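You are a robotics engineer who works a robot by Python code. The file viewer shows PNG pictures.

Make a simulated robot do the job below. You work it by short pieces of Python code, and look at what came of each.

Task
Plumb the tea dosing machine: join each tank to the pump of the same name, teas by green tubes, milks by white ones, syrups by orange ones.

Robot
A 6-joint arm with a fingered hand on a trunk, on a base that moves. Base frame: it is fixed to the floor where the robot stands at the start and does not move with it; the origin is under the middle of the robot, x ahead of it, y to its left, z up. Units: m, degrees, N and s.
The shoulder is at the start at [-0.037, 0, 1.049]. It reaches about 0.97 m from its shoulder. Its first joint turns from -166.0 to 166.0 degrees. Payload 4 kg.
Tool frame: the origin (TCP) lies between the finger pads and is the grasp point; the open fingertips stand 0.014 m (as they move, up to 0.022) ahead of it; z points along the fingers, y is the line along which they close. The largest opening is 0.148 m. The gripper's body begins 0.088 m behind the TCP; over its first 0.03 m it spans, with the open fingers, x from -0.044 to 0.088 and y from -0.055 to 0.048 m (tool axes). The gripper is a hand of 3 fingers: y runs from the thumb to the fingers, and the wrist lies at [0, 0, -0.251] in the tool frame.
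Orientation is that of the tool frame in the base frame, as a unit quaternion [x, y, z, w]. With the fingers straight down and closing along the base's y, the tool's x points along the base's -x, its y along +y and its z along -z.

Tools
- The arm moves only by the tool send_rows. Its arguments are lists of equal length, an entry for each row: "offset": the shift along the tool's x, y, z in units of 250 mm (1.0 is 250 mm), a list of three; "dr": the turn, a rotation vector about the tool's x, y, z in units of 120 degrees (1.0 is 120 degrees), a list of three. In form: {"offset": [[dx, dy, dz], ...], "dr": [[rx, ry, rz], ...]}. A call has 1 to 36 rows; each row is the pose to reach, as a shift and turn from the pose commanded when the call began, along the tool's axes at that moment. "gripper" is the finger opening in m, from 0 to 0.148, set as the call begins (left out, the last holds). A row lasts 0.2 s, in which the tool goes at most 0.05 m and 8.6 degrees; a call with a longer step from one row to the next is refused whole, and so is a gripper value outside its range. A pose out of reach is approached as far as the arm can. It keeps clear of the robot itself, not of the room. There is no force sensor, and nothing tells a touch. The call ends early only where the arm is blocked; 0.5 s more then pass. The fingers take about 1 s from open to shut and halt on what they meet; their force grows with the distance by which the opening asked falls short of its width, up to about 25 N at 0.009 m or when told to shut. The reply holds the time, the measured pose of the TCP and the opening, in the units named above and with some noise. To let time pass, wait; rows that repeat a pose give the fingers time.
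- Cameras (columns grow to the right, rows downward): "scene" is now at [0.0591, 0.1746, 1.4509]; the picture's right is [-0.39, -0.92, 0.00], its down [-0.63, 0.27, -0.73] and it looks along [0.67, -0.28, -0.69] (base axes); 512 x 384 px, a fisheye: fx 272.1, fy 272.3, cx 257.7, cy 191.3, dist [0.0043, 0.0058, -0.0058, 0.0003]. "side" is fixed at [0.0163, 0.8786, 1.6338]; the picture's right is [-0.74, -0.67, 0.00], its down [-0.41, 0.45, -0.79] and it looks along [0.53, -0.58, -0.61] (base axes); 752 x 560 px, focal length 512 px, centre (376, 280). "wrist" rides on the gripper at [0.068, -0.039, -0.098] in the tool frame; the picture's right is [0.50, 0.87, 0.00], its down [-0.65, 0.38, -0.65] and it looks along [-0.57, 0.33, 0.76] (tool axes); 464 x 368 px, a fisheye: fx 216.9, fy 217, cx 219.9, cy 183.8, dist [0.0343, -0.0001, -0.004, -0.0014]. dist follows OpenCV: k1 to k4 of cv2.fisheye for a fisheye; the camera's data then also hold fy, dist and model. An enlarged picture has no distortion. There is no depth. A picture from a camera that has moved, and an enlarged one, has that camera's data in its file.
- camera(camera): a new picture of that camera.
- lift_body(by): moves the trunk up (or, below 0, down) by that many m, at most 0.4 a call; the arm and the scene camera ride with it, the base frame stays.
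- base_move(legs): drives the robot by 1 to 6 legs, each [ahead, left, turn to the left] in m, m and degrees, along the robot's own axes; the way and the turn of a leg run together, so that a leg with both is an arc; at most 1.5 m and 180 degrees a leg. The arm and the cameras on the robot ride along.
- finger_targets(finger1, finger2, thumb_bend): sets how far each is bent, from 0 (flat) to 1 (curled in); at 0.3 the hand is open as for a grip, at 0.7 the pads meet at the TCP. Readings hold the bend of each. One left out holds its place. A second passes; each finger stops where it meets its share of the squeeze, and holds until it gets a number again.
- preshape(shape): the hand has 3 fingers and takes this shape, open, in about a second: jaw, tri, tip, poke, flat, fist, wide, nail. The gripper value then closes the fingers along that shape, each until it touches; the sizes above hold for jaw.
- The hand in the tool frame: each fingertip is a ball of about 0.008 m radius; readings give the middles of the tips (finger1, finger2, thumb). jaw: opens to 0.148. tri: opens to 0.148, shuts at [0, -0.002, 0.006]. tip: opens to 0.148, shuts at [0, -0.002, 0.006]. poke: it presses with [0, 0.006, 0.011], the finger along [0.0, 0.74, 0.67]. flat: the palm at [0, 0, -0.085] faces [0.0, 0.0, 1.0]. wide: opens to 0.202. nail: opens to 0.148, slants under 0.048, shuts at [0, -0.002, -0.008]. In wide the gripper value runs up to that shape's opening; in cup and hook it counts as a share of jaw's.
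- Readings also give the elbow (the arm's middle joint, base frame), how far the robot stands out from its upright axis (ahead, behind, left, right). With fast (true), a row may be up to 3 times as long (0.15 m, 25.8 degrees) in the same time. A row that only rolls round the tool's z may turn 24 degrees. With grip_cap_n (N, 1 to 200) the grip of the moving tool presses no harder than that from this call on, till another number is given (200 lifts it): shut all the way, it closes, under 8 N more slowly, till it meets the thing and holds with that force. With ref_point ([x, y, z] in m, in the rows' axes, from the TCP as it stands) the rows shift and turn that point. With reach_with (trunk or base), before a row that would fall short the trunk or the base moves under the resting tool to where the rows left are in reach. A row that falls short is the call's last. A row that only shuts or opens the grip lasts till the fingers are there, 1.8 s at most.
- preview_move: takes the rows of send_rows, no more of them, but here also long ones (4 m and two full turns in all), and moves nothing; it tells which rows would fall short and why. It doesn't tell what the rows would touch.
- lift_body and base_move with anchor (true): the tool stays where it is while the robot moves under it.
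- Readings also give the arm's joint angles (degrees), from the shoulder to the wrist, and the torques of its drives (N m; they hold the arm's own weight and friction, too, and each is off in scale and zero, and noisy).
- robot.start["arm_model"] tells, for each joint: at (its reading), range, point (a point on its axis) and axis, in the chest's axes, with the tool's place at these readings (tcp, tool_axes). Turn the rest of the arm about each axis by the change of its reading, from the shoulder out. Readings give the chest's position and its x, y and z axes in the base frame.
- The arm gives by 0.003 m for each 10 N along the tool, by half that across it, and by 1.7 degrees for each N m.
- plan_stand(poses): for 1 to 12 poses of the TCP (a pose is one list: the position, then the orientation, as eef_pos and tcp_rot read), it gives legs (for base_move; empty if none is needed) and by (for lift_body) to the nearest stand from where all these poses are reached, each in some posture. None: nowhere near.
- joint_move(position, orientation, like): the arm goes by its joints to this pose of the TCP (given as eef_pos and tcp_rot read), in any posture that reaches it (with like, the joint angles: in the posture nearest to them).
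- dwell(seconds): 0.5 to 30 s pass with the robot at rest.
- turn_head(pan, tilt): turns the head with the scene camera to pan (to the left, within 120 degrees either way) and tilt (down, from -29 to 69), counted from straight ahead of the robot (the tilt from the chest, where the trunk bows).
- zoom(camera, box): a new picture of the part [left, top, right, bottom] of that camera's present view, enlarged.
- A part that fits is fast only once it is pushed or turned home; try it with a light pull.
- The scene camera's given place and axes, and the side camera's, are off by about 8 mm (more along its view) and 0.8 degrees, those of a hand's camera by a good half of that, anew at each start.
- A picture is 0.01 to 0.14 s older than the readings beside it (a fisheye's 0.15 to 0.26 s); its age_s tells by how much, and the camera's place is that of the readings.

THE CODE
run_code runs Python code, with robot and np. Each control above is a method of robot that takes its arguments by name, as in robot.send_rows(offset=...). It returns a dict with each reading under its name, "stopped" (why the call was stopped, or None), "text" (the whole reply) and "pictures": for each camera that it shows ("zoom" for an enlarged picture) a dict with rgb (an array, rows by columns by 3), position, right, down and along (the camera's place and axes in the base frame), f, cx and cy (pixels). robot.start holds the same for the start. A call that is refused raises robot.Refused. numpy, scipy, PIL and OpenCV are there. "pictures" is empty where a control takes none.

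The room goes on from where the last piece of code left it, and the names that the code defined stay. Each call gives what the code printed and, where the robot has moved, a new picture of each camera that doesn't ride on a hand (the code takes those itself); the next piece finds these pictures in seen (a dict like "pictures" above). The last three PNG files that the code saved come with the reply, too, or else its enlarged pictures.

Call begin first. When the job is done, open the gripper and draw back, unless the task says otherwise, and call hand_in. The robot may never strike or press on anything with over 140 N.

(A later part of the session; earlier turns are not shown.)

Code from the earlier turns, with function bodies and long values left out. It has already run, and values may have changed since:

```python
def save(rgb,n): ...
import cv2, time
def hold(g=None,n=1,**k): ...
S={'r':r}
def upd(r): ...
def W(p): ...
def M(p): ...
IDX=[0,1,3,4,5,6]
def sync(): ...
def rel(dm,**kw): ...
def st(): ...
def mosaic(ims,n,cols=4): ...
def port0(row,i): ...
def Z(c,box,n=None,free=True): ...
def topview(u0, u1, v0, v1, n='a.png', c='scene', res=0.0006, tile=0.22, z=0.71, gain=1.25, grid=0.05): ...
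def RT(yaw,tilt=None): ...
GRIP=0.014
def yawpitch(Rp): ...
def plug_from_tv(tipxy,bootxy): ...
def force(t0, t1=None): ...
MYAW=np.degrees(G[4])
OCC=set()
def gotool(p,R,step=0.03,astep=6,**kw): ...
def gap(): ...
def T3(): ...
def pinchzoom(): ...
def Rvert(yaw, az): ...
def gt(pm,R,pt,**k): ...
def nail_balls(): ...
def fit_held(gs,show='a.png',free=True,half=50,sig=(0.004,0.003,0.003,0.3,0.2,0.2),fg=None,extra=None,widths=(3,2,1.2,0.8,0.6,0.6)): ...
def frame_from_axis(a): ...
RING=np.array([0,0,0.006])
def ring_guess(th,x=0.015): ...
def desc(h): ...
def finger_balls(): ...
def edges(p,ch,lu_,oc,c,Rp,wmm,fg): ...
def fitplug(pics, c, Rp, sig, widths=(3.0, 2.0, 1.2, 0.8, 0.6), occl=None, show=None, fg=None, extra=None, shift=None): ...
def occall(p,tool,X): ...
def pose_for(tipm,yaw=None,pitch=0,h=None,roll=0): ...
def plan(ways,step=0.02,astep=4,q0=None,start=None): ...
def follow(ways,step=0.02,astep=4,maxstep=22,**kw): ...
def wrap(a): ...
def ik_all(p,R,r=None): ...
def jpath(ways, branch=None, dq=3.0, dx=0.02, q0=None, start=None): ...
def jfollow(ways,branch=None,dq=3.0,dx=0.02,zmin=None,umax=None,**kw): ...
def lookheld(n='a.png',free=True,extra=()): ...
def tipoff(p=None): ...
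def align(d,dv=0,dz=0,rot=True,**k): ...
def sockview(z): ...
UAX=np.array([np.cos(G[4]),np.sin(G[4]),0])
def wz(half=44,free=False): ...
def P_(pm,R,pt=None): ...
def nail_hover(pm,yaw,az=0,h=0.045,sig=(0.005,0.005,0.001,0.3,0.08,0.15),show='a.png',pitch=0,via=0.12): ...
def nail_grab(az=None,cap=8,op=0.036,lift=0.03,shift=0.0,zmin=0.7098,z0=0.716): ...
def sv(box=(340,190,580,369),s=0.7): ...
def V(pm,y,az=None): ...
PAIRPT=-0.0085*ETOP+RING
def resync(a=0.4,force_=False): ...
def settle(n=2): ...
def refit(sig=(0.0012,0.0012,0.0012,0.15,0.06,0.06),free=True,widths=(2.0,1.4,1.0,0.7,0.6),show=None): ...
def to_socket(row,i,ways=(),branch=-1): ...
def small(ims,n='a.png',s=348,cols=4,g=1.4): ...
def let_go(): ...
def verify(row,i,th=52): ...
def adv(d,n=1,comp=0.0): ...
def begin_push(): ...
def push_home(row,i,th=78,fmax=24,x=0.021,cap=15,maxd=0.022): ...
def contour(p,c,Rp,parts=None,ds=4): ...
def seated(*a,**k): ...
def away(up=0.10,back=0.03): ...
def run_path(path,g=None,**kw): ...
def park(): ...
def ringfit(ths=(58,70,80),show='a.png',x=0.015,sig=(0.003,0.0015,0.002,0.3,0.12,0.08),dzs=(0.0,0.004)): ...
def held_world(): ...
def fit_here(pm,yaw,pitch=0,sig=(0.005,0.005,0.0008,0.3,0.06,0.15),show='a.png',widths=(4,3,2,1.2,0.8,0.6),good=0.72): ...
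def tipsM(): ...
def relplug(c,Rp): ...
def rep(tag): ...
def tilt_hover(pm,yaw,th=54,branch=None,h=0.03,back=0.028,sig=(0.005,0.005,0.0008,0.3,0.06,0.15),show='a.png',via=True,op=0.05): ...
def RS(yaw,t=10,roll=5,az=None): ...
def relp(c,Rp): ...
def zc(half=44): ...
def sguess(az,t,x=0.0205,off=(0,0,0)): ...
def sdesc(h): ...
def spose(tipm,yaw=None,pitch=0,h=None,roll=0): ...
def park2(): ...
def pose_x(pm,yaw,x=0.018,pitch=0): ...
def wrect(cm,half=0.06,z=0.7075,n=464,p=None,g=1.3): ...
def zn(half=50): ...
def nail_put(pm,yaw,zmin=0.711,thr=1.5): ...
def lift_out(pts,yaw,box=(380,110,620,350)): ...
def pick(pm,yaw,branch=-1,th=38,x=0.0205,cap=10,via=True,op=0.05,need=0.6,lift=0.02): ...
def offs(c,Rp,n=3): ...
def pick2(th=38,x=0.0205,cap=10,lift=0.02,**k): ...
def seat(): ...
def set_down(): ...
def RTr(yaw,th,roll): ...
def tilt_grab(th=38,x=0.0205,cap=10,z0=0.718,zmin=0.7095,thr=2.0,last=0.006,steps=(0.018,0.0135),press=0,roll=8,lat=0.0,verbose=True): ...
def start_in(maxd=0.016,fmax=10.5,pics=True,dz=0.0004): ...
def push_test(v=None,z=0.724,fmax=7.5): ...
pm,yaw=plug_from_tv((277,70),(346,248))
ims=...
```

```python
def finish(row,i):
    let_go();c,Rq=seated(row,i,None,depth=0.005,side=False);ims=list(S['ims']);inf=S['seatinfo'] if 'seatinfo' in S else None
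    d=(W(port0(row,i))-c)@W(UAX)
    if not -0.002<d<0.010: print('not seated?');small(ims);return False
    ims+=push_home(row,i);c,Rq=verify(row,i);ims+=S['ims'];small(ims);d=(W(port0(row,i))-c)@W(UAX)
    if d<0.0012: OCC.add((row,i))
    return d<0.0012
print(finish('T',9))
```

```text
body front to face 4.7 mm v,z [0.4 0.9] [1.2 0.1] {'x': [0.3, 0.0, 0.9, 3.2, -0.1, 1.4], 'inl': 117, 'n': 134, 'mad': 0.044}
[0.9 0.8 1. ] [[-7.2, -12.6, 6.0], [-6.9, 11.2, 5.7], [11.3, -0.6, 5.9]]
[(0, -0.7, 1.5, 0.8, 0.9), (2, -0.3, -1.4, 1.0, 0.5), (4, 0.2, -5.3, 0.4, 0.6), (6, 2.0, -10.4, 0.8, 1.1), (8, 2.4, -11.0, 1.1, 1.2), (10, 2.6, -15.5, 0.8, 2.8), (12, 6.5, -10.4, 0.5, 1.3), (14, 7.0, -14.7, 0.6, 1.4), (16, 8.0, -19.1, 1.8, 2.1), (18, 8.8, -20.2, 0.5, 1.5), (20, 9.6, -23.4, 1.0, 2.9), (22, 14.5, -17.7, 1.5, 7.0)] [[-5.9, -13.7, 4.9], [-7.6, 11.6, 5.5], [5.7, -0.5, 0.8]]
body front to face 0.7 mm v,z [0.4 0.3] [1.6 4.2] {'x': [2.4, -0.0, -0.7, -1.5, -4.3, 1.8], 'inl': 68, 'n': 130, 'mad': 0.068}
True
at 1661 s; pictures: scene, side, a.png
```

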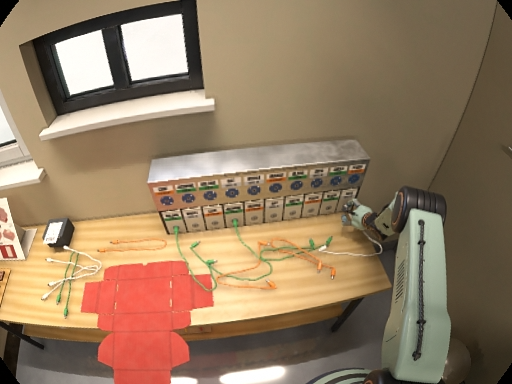

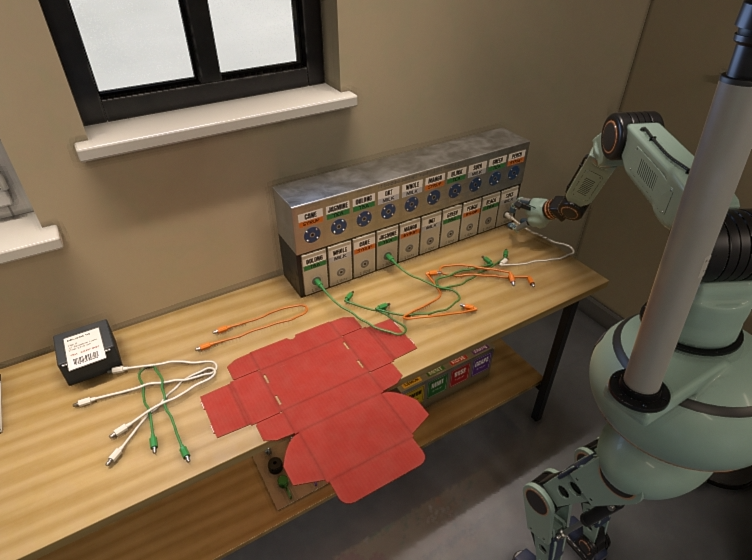

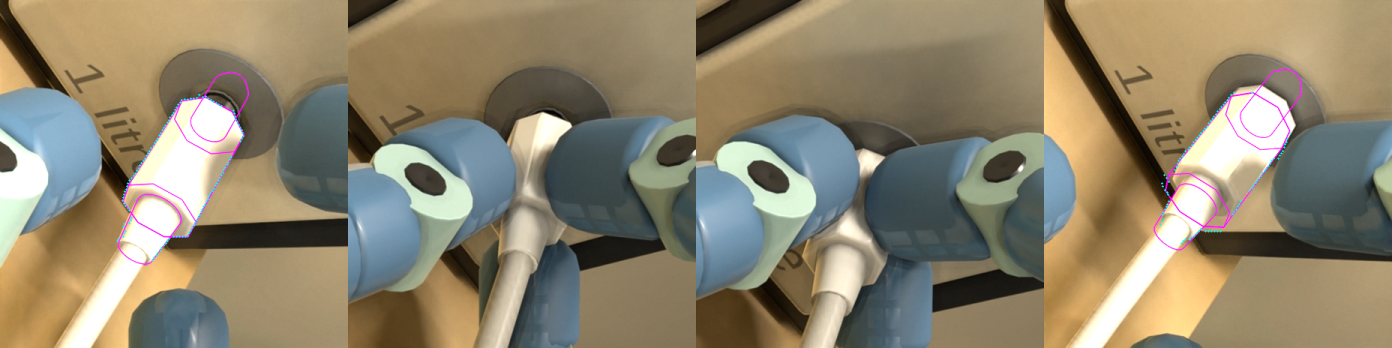

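```python
def push_home(row,i,th=78,fmax=24,x=0.021,cap=15,maxd=0.022):
    c,Rq=S['tp'];R=RT(MYAW,th);X=W(port0(row,i));U=W(UAX);Xr=c-x*U;Xr=Xr+0.5*((X-Xr)-U*((X-Xr)@U))
    upd(hold(0.028,n=2,grip_cap_n=cap));gotool(Xr-U*0.012-R@RING,R,step=0.006,astep=3);gotool(Xr-R@RING,R,step=0.004);begin_push();upd(hold(0.0,n=1));upd(hold(n=2));S['F']=force(S['t0']);print(S['F'].round(1),T3())
    adv(0,comp=0.0004);ims=[wz()['rgb']];click=False;Fp=0
    while S['tot']<maxd:
        F=adv(0.002,comp=0.0004)
        if Fp<-8 and F[0]>Fp+1.5: click=True
        Fp=F[0]
        if F[0]<-(18 if click else fmax): break
    print('click',click,S['log'],T3());ims.append(wz()['rgb']);S['click']=click
    rel(UAX*max(-0.012,F[0]*0.0004),step=0.004);upd(hold(0.024,n=3));rel(-UAX*0.012,step=0.005);upd(hold(0.04,n=2));return ims
def look(u0=0.36,u1=0.83,v0=-0.38,v1=0.45,res=0.0007):
    jfollow([P_((0.48,-0.38,1.07),RT(0,15))],1,dq=3.8,dx=0.035);settle();topview(u0,u1,v0,v1,res=res)
away(0.12,0.06);look()
```

```text
at 1667 s; pictures: scene, side, a.png
```

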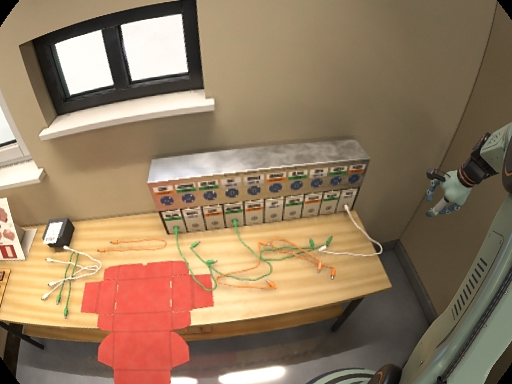

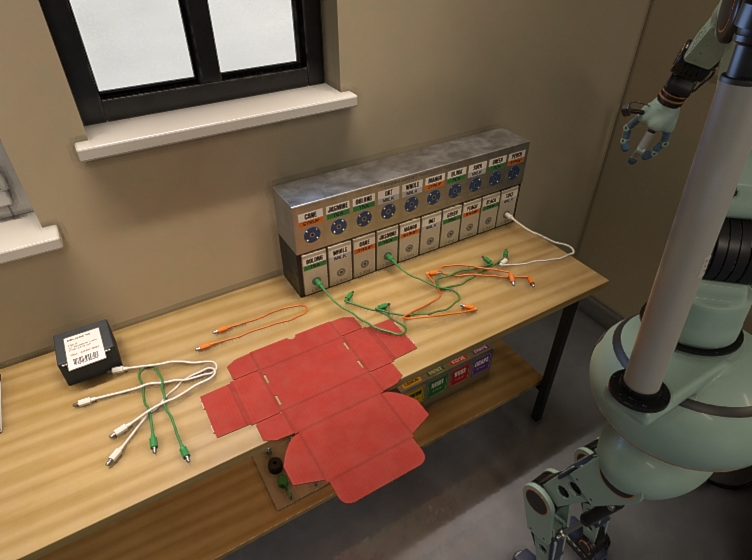

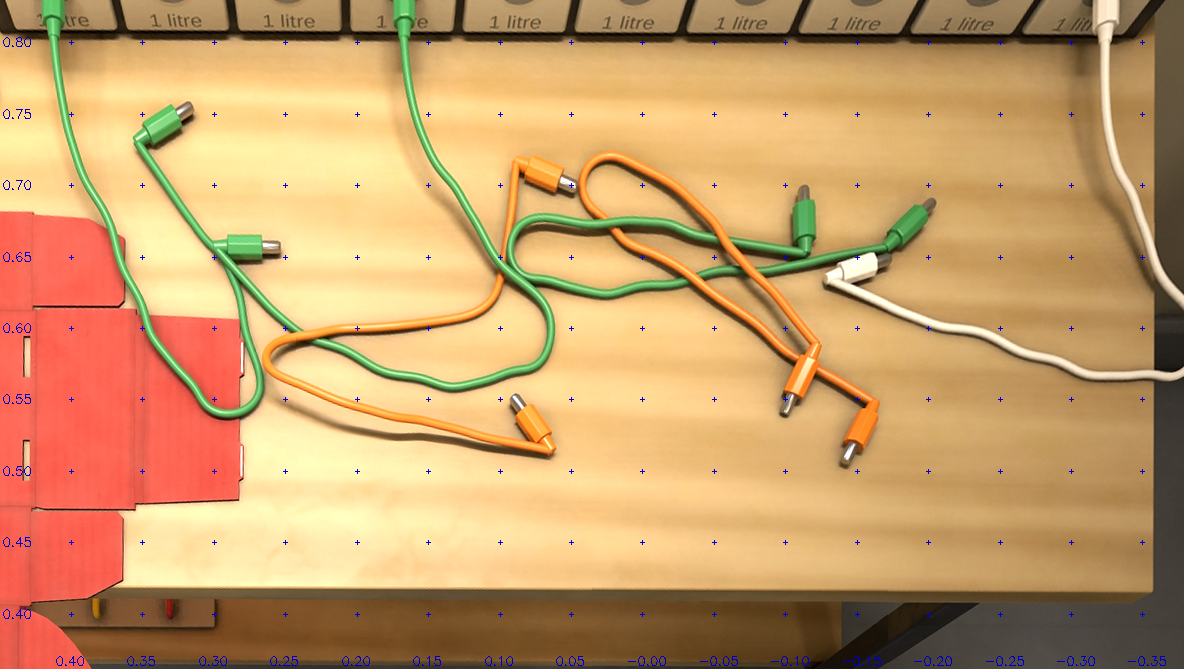

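```python
pm,yaw=plug_from_tv((845,465),(874,401));print(pm,yaw)
nail_hover(pm,yaw,az=180,show=None);ims=S['ims'];st()
if S['info']['inl']>90:
    w=nail_grab(cap=10,op=0.032);ims+=S['ims'];mosaic([cv2.resize(i,(464,464)) for i in ims],'b.png')
    if w>0.008: lift_out([(0.56,-0.11,0.86,yaw),(0.60,-0.08,1.0,yaw),(0.62,-0.08,1.15,yaw),(0.62,-0.08,1.32,yaw)],yaw)
else: mosaic(ims,'a.png')
```

```text
[ 0.531  -0.1535  0.712 ] 155.62353138332523
plug [ 0.529  -0.1513  0.7123] [154.5  -2.8] {'x': [0.6, -1.2, 0.4, -11.2, 2.9, -0.8], 'inl': 137, 'n': 165, 'mad': 0.079}
t 1675.3 M [ 0.5286 -0.1574  0.748 ] q [18.2, 56.2, 0.0, 100.5, 4.0, 19.0, 92.1] w 0.0474 err [-0.71 -0.28 -0.8 ] [-0.1   0.24  0.33]
[(0.7128, 0.7), (0.712, 1.8)] width 0.018 0.0156 [[-5.9, -11.6, -10.0], [-8.9, 15.5, -7.9], [13.5, -1.2, -9.4]]
0.0155 0.0153 0.0145 0.0145
at 1706 s; pictures: scene, side, b.png, a.png
```

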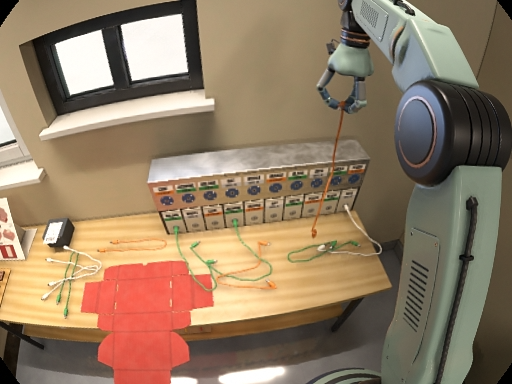

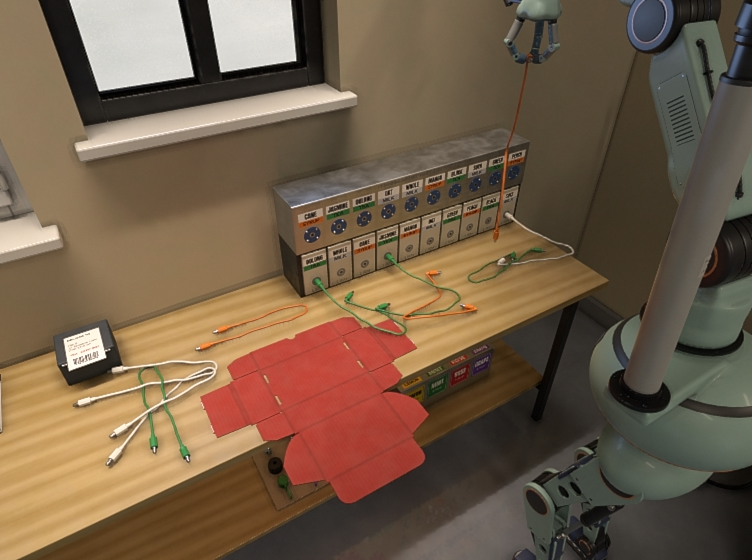

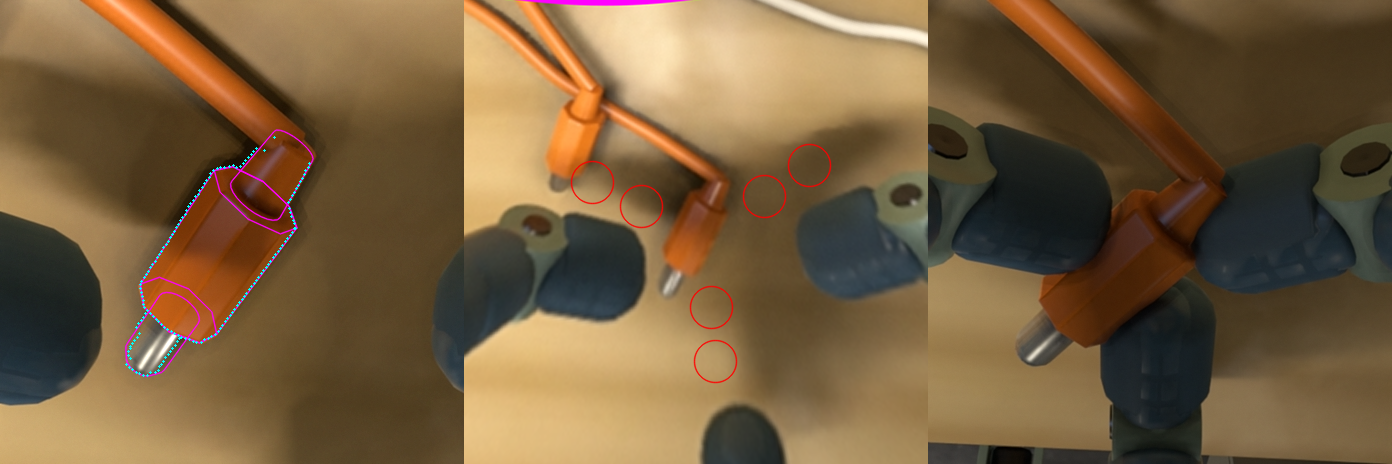

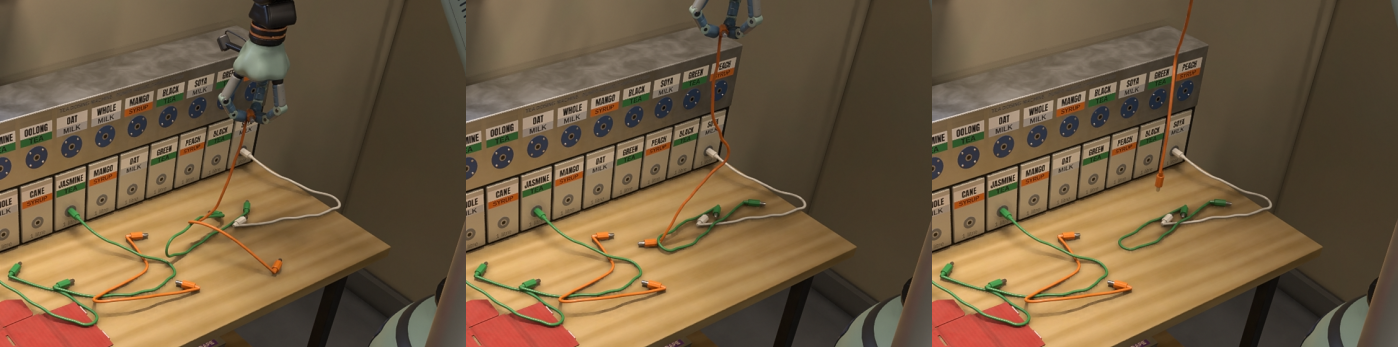

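```python
lift_out([(0.53,-0.12,1.28,60),(0.53,-0.12,1.15,20),(0.54,-0.11,1.0,0),(0.56,-0.10,0.88,0)],yaw,box=(380,130,620,370))
```

```text
0.0144 0.0144 0.0144 0.0144
at 1740 s; pictures: scene, side, a.png
```

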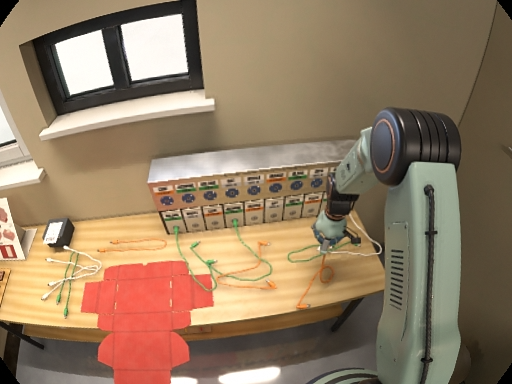

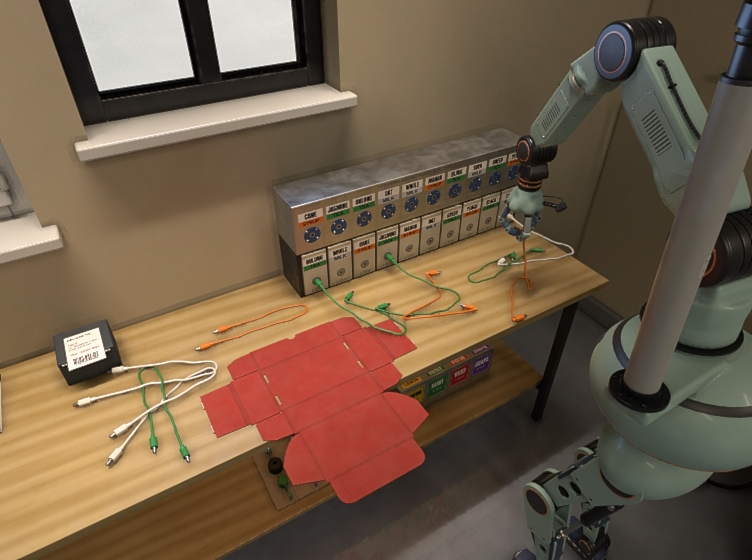

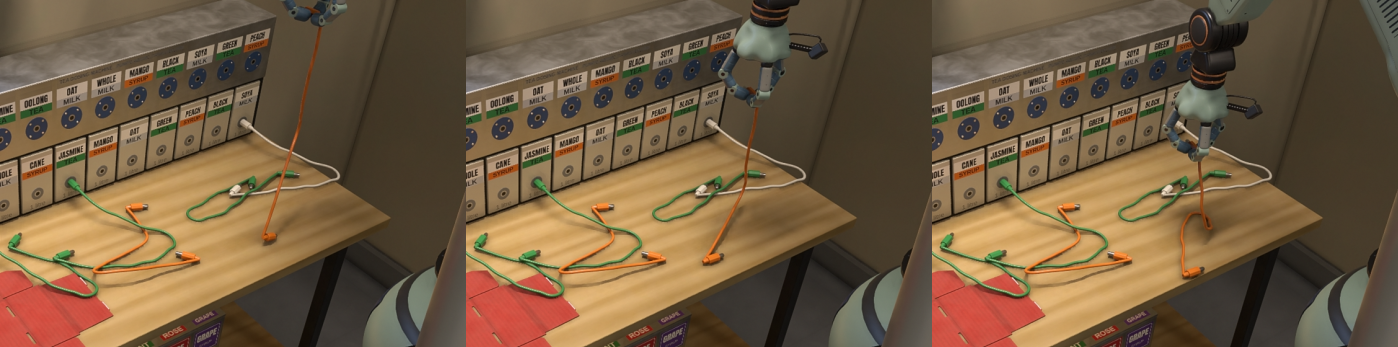

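```python
a=Z('scene',[280,225,380,315])['rgb'];b=Z('side',[470,220,590,330])['rgb'];save(np.hstack([cv2.resize(a,(600,450)),cv2.resize(b,(600,450))]),'a.png')
```

```text
at 1740 s; pictures: a.png
```

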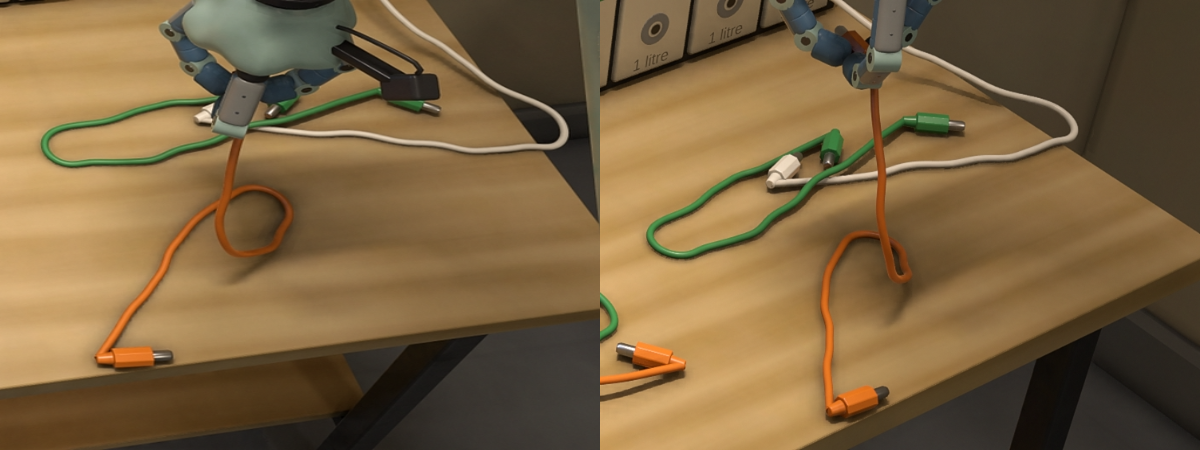

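```python
lift_out([(0.57,-0.10,1.05,10),(0.62,-0.06,1.15,20),(0.62,-0.02,1.0,30),(0.62,0.0,0.86,40)],yaw,box=(380,130,620,370))
a=Z('scene',[260,215,380,315])['rgb'];save(a,'b.png')
```

```text
0.0144 0.0144 0.0144 0.0144
at 1757 s; pictures: scene, side, a.png, b.png
```

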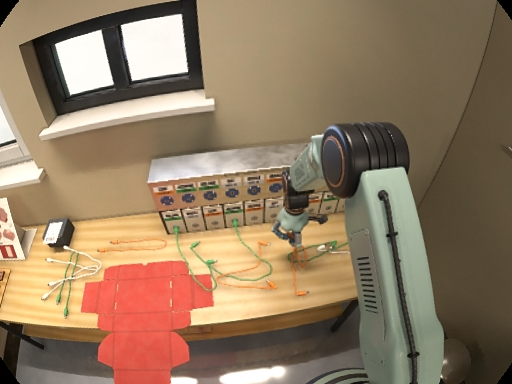

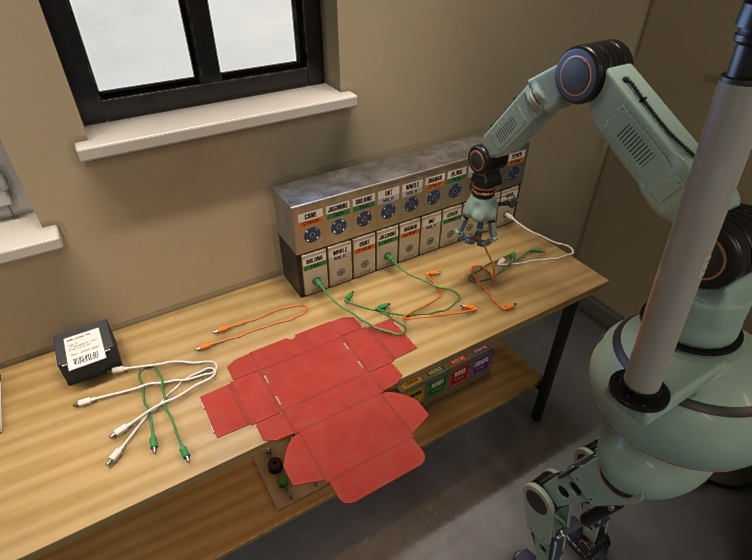

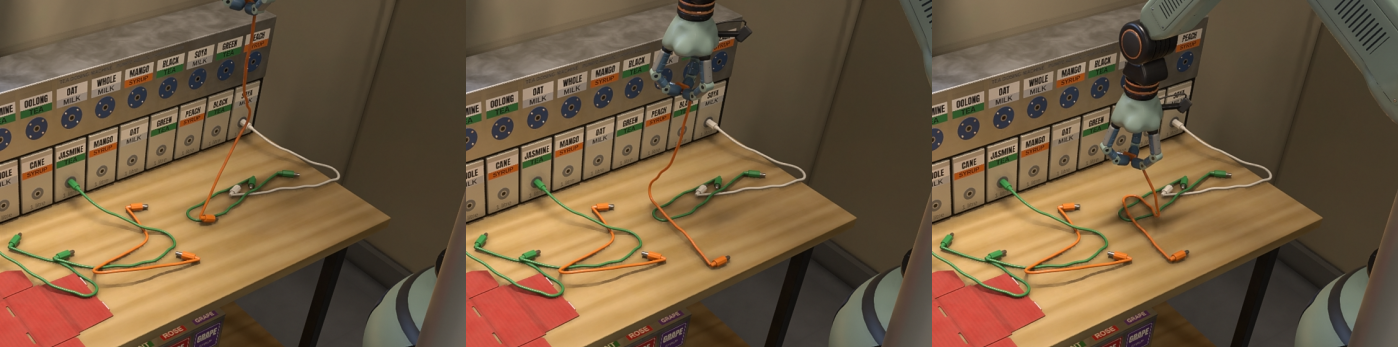

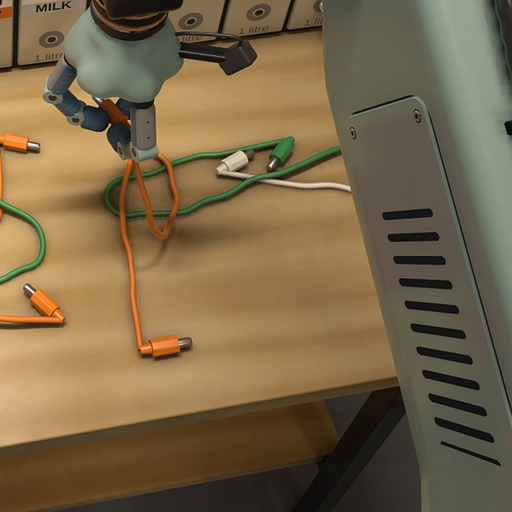

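```python
jfollow([V((0.55,-0.12,0.87),-10),V((0.50,-0.21,0.80),-60),V((0.49,-0.25,0.76),-75)],1,dq=1.8,dx=0.012)
im=nail_put((0.495,-0.245),-75);rel((0,0,0.08),step=0.02);look()
```

```text
put at 0.7130000000000003
at 1785 s; pictures: scene, side, a.png
```

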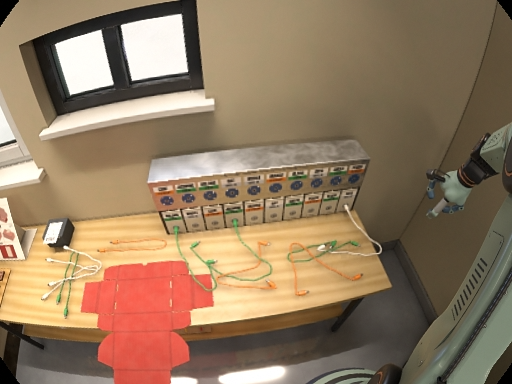

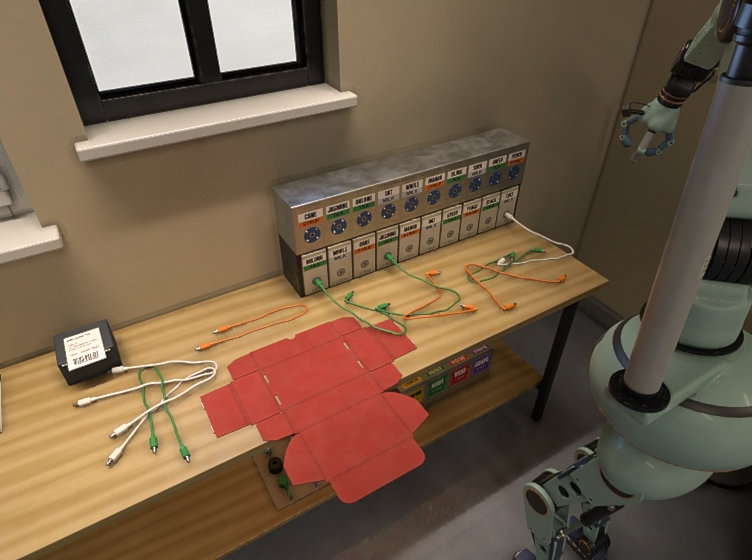

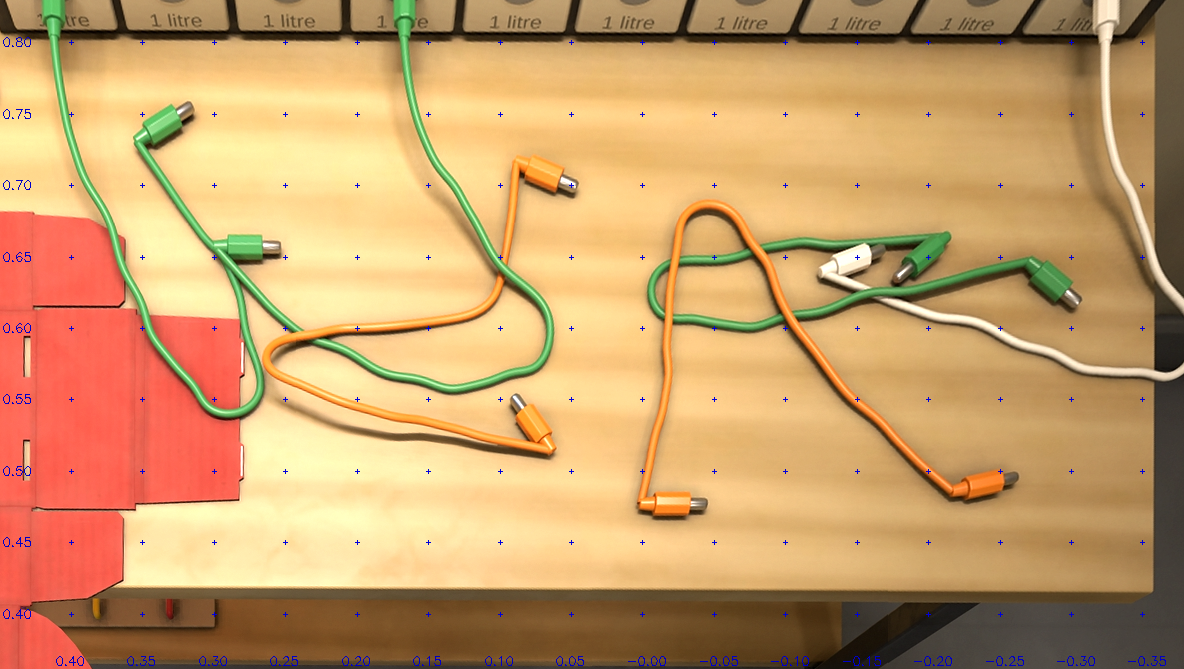

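```python
pm,yaw=plug_from_tv((1078,304),(1030,259));print(pm,yaw)
nail_hover(pm,yaw,az=180,show=None);ims=S['ims'];st()
if S['info']['inl']>90:
    w=nail_grab(cap=8,op=0.032,lift=0.02);ims+=S['ims']
    if w>0.008:
        jfollow([V((0.68,-0.275,0.745),-85),V((0.715,-0.25,0.745),-40)],1,dq=2,dx=0.012);ims.append(nail_put((0.715,-0.25),-40))
small(ims,g=1.1)
```

```text
[ 0.636  -0.2845  0.712 ] -133.15238973400542
plug [ 0.6329 -0.2849  0.7124] [-129.9   -1.9] {'x': [0.3, -2.2, 0.5, -2.1, 1.8, 3.3], 'inl': 159, 'n': 165, 'mad': 0.043}
t 1790.0 M [ 0.638  -0.2855  0.749 ] q [25.9, 71.8, 0.0, 59.2, 2.7, 44.7, 15.5] w 0.0471 err [-0.99  1.73  0.2 ] [-0.04 -0.16 -0.02]
[(0.7128, 0.1), (0.712, 2.1)] width 0.0175 0.0178 [[-7.6, -12.7, -8.5], [-9.6, 15.2, -8.5], [14.1, -0.5, -10.1]]
put at 0.7115000000000004
at 1824 s; pictures: scene, side, a.png
```

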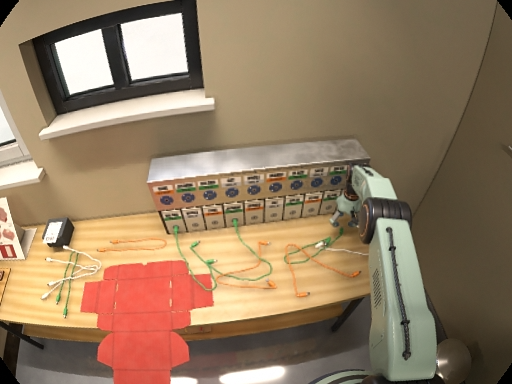

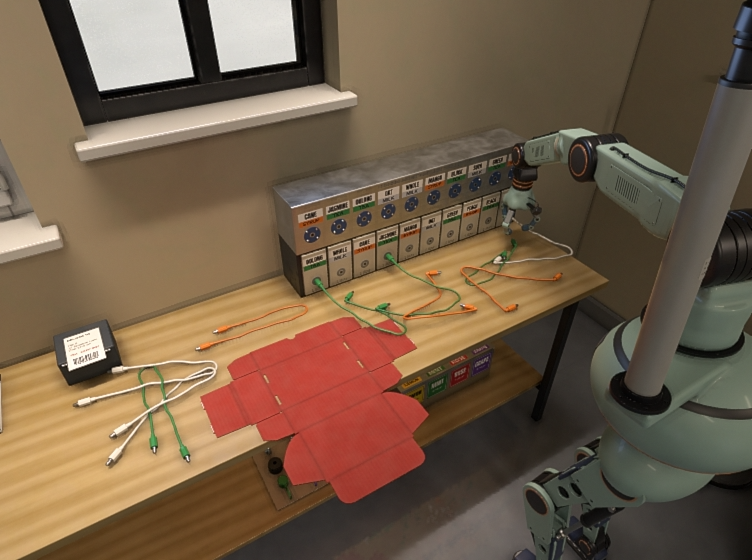

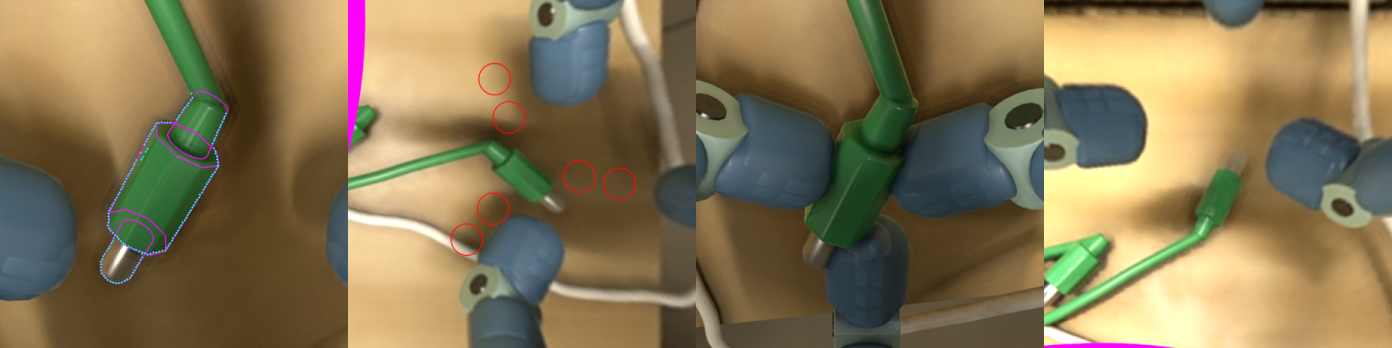

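```python
RF=dict(sig=(0.003,0.002,0.002,0.2,0.15,0.1),widths=(3,2,1.2,0.8,0.6))
def ramp(caps=(7.5,9,11)):
    for cap in caps:
        upd(hold(0.0,n=3,grip_cap_n=cap));upd(hold(n=2))
        if gap()<20: return False
    refit(**RF);ok=gap()>20.5 and S['info']['inl']>42 and seat()<0.0036;print('ramped',ok,'seat',round(seat()*1000,1));return ok
def pick3(pm,yaw,branch=-1,th=57,x=0.0195,via=True,op=0.046,back=0.03,tries=2,hover=True):
    if hover: tilt_hover(pm,yaw,th=th,branch=branch,via=via,show=None,op=op,back=back)
    for k in range(tries):
        if S['info']['inl']<0.55*S['info']['n'] or S['info']['inl']<55: small(S['ims'],s=464,g=1);print('poor fit');return False
        ok=pick2(th=th,x=x,cap=5.5,lift=0.013,roll=2,steps=(0.018,),last=0.0,verbose=False)
        if ok and seat()<0.0036:
            ok=ramp();S['pims']+=S['ims']
            if ok: small(S['pims'],g=1);return True
        if k<tries-1:
            if gap()>20: pm,yaw=set_down()
            else:
                c,Rp=S['tp'];pm=M(c-GRIP*Rp[:,0]);yaw=yawpitch(Rp)[0];rel((0,0,0.014),step=0.007);upd(hold(0.044,n=3))
            fit_here(pm,yaw,show=None)
    small(S['pims'],g=1);return False
def insert(row,i,ways=(),branch=-1):
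    to_socket(row,i,ways,branch);ims=list(S['ims'])
    if not(S['info']['inl']>42 and np.abs(tipoff()[1:]).max()<0.003 and seat()<0.0045 and gap()>20.5): small(ims);print('stop before socket');return False
    ims+=start_in(maxd=0.018,pics=False);S['iims']=ims;small(ims)
    return S['log'][-1][2]<-5 and gap()>20
pm,yaw=plug_from_tv((261,203),(209,313));print(pm,yaw);sync();rel((-0.03,0,0.05),step=0.02)
if pick3(pm,yaw):
    p1=S['pims'];rel((0,0,0.015),step=0.005);ok=insert('T',8);print(ok);small(p1+S['iims'])
```

```text
[ 0.7014 -0.2492  0.712 ] -25.301378625419705
plug [ 0.7028 -0.2491  0.7119] [-28.2  -2.1] {'x': [1.3, 0.6, -0.1, -0.3, 2.1, -2.9], 'inl': 96, 'n': 110, 'mad': 0.081}
shut [-0.7  0.3  4.3] 0.0157 [[-18.6, -12.9, 4.5], [-19.3, 11.4, 4.4], [-12.7, -1.5, 18.1]] 24.2
eff tilt 60.2 side -2.0 tip [ 4.7  4.2 37.1] fingers [[-20.6, -13.9, 2.8], [-21.2, 14.0, 2.8], [-11.6, 0.0, 20.6]] {'x': [1.7, -0.3, 0.3, -1.8, -8.8, -2.1], 'inl': 82, 'n': 104, 'mad': 0.083} 0.017
held True 27.9 seat 2.8
refit eff tilt 60.1 side 0.6 tip [ 5.8  3.9 37.4] fingers [[-21.8, -13.7, 4.5], [-21.1, 13.5, 3.7], [-15.5, 1.1, 18.3]] 65 74 0.039 27.2
ramped False seat 4.1
plug [ 0.7022 -0.2501  0.7123] [-25.4  -2.4] {'x': [-1.1, 1.6, 0.3, 0.1, 2.4, 1.8], 'inl': 93, 'n': 116, 'mad': 0.112}
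shut [-1.   0.2  2.8] 0.0165 [[-20.5, -15.4, 3.0], [-20.5, 11.6, 3.3], [-14.0, -1.2, 17.0]] 27.0
eff tilt 59.6 side -0.9 tip [ 6.7  5.  37.2] fingers [[-21.9, -12.5, 2.0], [-22.1, 13.1, 3.1], [-16.2, 0.9, 17.5]] {'x': [2.4, -0.4, -0.6, 2.3, 0.6, -0.9], 'inl': 75, 'n': 87, 'mad': 0.068} 0.0161
held True 25.6 seat 2.6
refit eff tilt 61.5 side -0.1 tip [ 6.3  3.9 36.9] fingers [[-21.0, -12.3, 3.5], [-21.2, 12.8, 2.5], [-19.5, 0.5, 14.7]] 66 74 0.055 25.1
ramped True seat 3.0
t 1887.6 M [ 0.7425 -0.2218  0.7637] q [24.4, 73.4, 0.0, 85.0, -30.8, -47.5, 71.9] w 0.0156 err [-0.9  -0.59  0.06] [-0.01 -0.08 -0.04]
refit eff tilt 61.7 side -0.1 tip [ 6.4  3.6 36.6] fingers [[-20.7, -12.6, 3.4], [-20.9, 12.5, 2.4], [-19.2, 0.2, 14.5]] 63 76 0.061 25.1
sockets ['T8'] off [0.4 0.3 0.3] res 0.0
refit eff tilt 61.3 side -0.3 tip [ 6.5  3.7 36.6] fingers [[-20.8, -12.6, 3.5], [-21.1, 12.4, 2.5], [-19.3, 0.1, 14.6]] 66 74 0.054 25.1
sockets ['T8'] off [0.7 0.6 0.4] res 0.0
tipoff [-11.7   0.4  -0.1]
[(2, 3.9, 1.4, -0.1, -0.8), (4, 4.4, 0.1, 0.1, -0.2), (6, 7.6, 0.9, 0.0, -0.8), (8, 8.3, -1.8, -0.0, -0.8), (10, 9.0, -4.1, 0.9, -0.1), (12, 12.1, -3.5, 0.3, 0.3), (14, 13.6, -6.2, 1.0, 0.4), (16, 13.8, -8.0, 0.5, -0.1), (18, 14.5, -13.2, 1.0, 1.4)] [[-7.5, -11.0, 5.6], [-7.1, 12.7, 4.9], [5.0, 0.3, 1.5]] 23.7
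True
at 1898 s; pictures: scene, side, a.png
```

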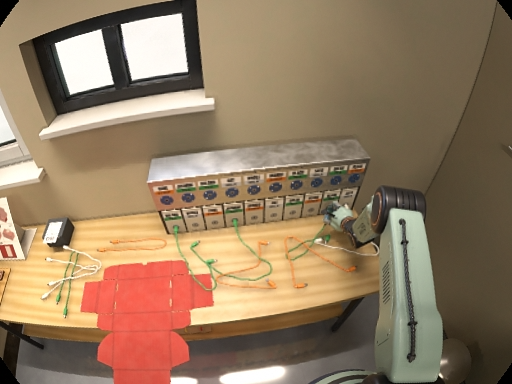

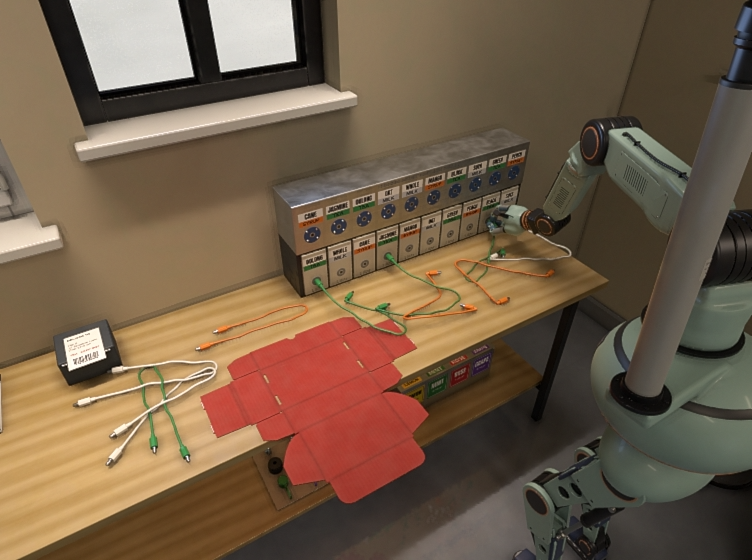

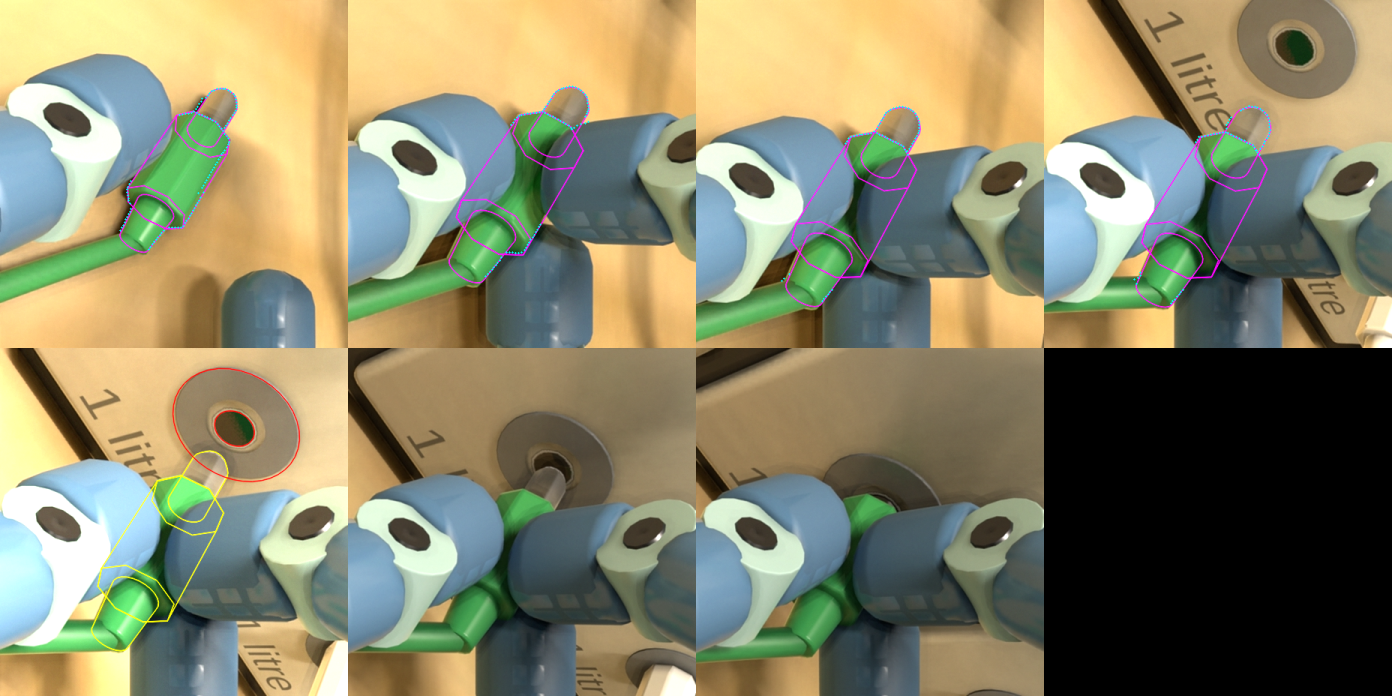

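```python
ok=finish('T',8);print(ok);
import shutil;shutil.copy('a.png','b.png')
away(0.12,0.06);look()
```

```text
body front to face 2.6 mm v,z [ 0.4 -0.2] [0.1 1.3] {'x': [2.4, 0.3, -0.5, 1.8, -1.3, 0.4], 'inl': 111, 'n': 124, 'mad': 0.11}
[0.3 0.3 1.2] [[-6.7, -10.7, 6.4], [-5.4, 10.4, 6.4], [13.3, -1.4, 5.9]]
click False [(0, 0.3, 0.7, 0.4, 1.3), (2, -0.0, -3.7, 0.8, 0.7), (4, 0.2, -6.4, -0.1, 0.1), (6, 0.6, -10.7, 0.4, 0.9), (8, 3.3, -10.1, 0.1, 1.3), (10, 5.5, -12.4, 1.0, -0.0), (12, 5.8, -13.9, 1.1, 0.4), (14, 5.7, -18.6, 0.9, 1.7), (16, 6.5, -23.6, 1.1, 1.8), (18, 7.5, -25.5, 1.4, 2.3)] [[-7.6, -9.4, 5.2], [-5.8, 12.1, 6.2], [11.8, 0.5, 4.6]]
body front to face -1.4 mm v,z [ 0.2 -0. ] [-0.7 -0.4] {'x': [4.4, 0.3, 0.1, 3.9, 0.4, -0.4], 'inl': 123, 'n': 126, 'mad': 0.076}
True
at 1930 s; pictures: scene, side, b.png, a.png
```

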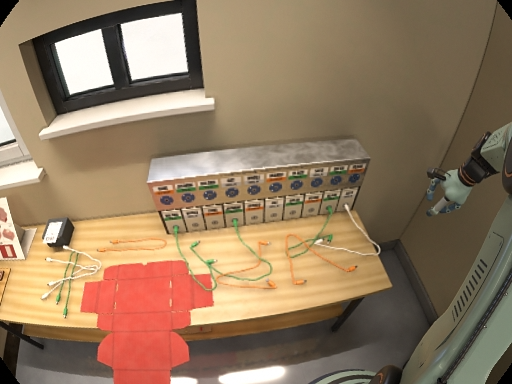

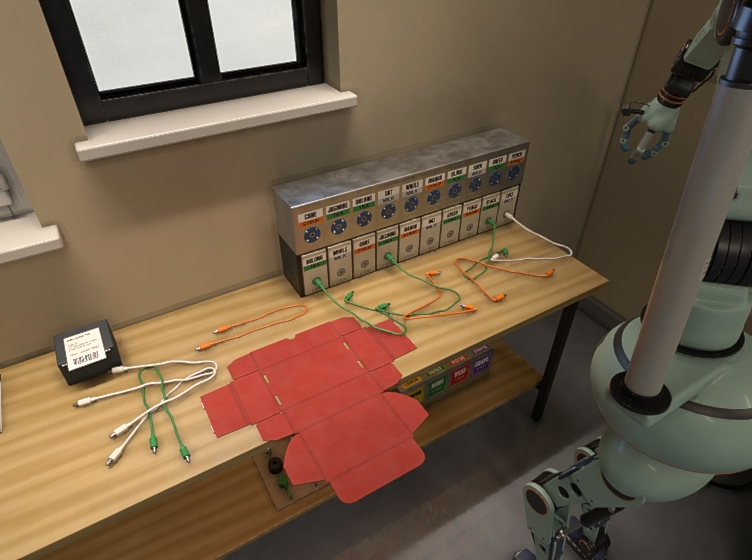

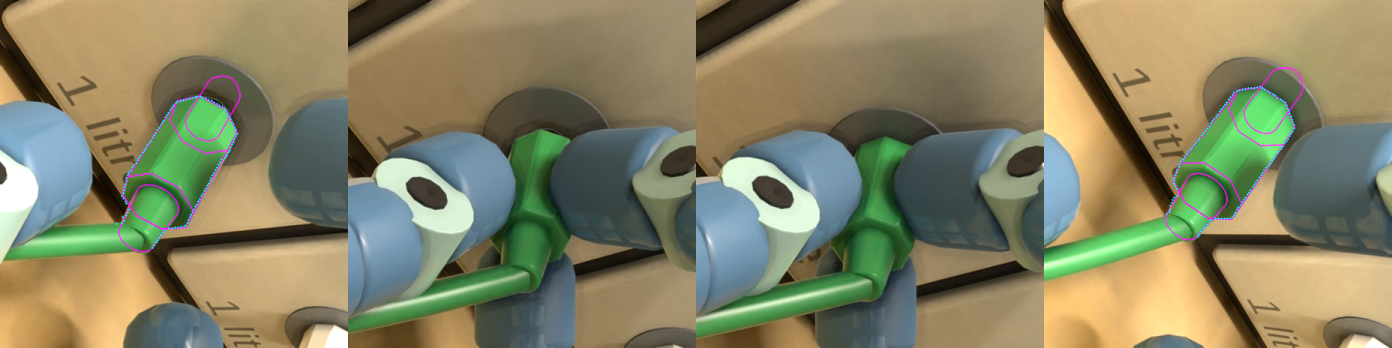

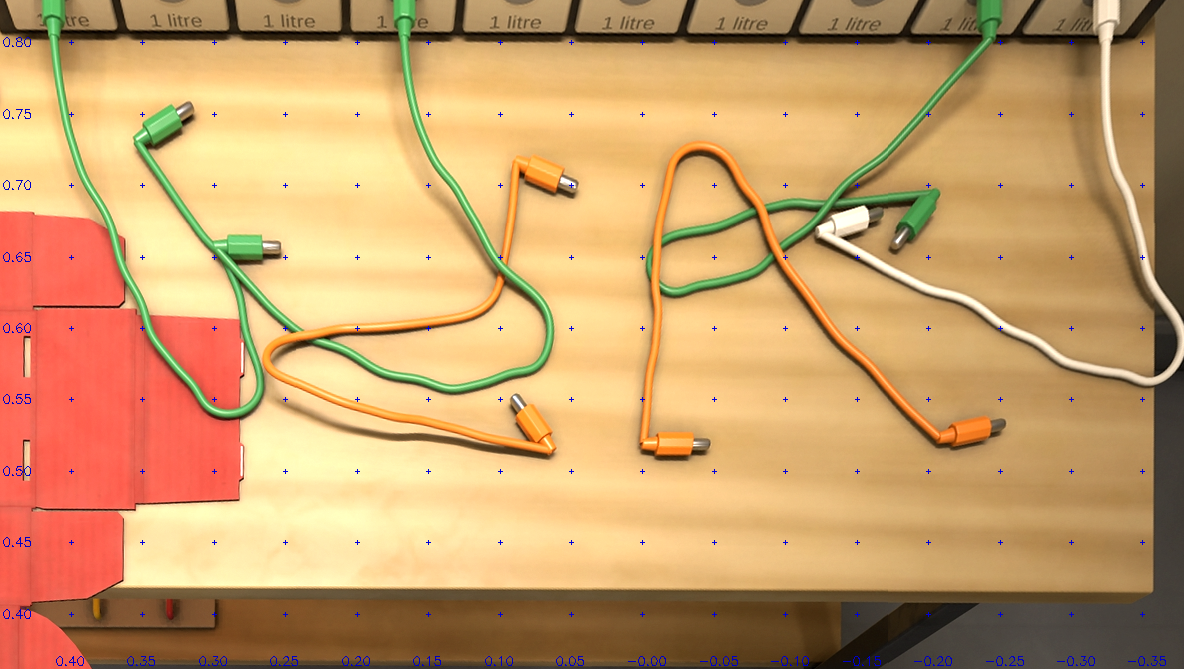

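```python
pm,yaw=plug_from_tv((1004,424),(940,438));print(pm,yaw)
print([np.round(q[IDX]).tolist() for q in ik_all(*P_(pm,RT(yaw,57),PAIRPT))])
ok=pick3(pm,yaw,branch=-1);st()
```

```text
[ 0.5273 -0.226   0.712 ] -77.6609127216739
[[3.0, 73.0, 100.0, -104.0, 56.0, -122.0], [3.0, 73.0, 100.0, 76.0, -56.0, 58.0]]
plug [ 0.527  -0.2258  0.7124] [-78.5  -2.1] {'x': [-0.2, -0.3, 0.4, -0.1, 2.1, -0.8], 'inl': 86, 'n': 113, 'mad': 0.085}
shut [0.5 0.5 4. ] 0.0171 [[-20.2, -13.6, 0.9], [-20.8, 11.6, 1.8], [-14.2, -1.9, 14.3]] 25.2
eff tilt 59.9 side -1.3 tip [ 6.1  3.7 34.5] fingers [[-19.4, -13.1, 2.2], [-19.6, 13.3, 1.7], [-10.3, 0.7, 19.1]] {'x': [-0.0, -0.2, -0.0, 3.1, 0.9, -1.3], 'inl': 94, 'n': 97, 'mad': 0.08} 0.018
held True 26.3 seat 2.0
refit eff tilt 59.9 side -2.6 tip [ 6.3  4.5 34.1] fingers [[-18.1, -12.5, 2.0], [-19.0, 13.3, 0.8], [-12.5, -0.5, 17.5]] 71 82 0.074 25.8
ramped True seat 1.4
t 1959.1 M [ 0.5251 -0.2221  0.7344] q [2.0, 70.9, 0.0, 102.7, 76.2, -56.2, 60.5] w 0.0163 err [-0.4  -1.95  0.61] [ 0.28  0.19 -0.08]
at 1959 s; pictures: scene, side, a.png
```

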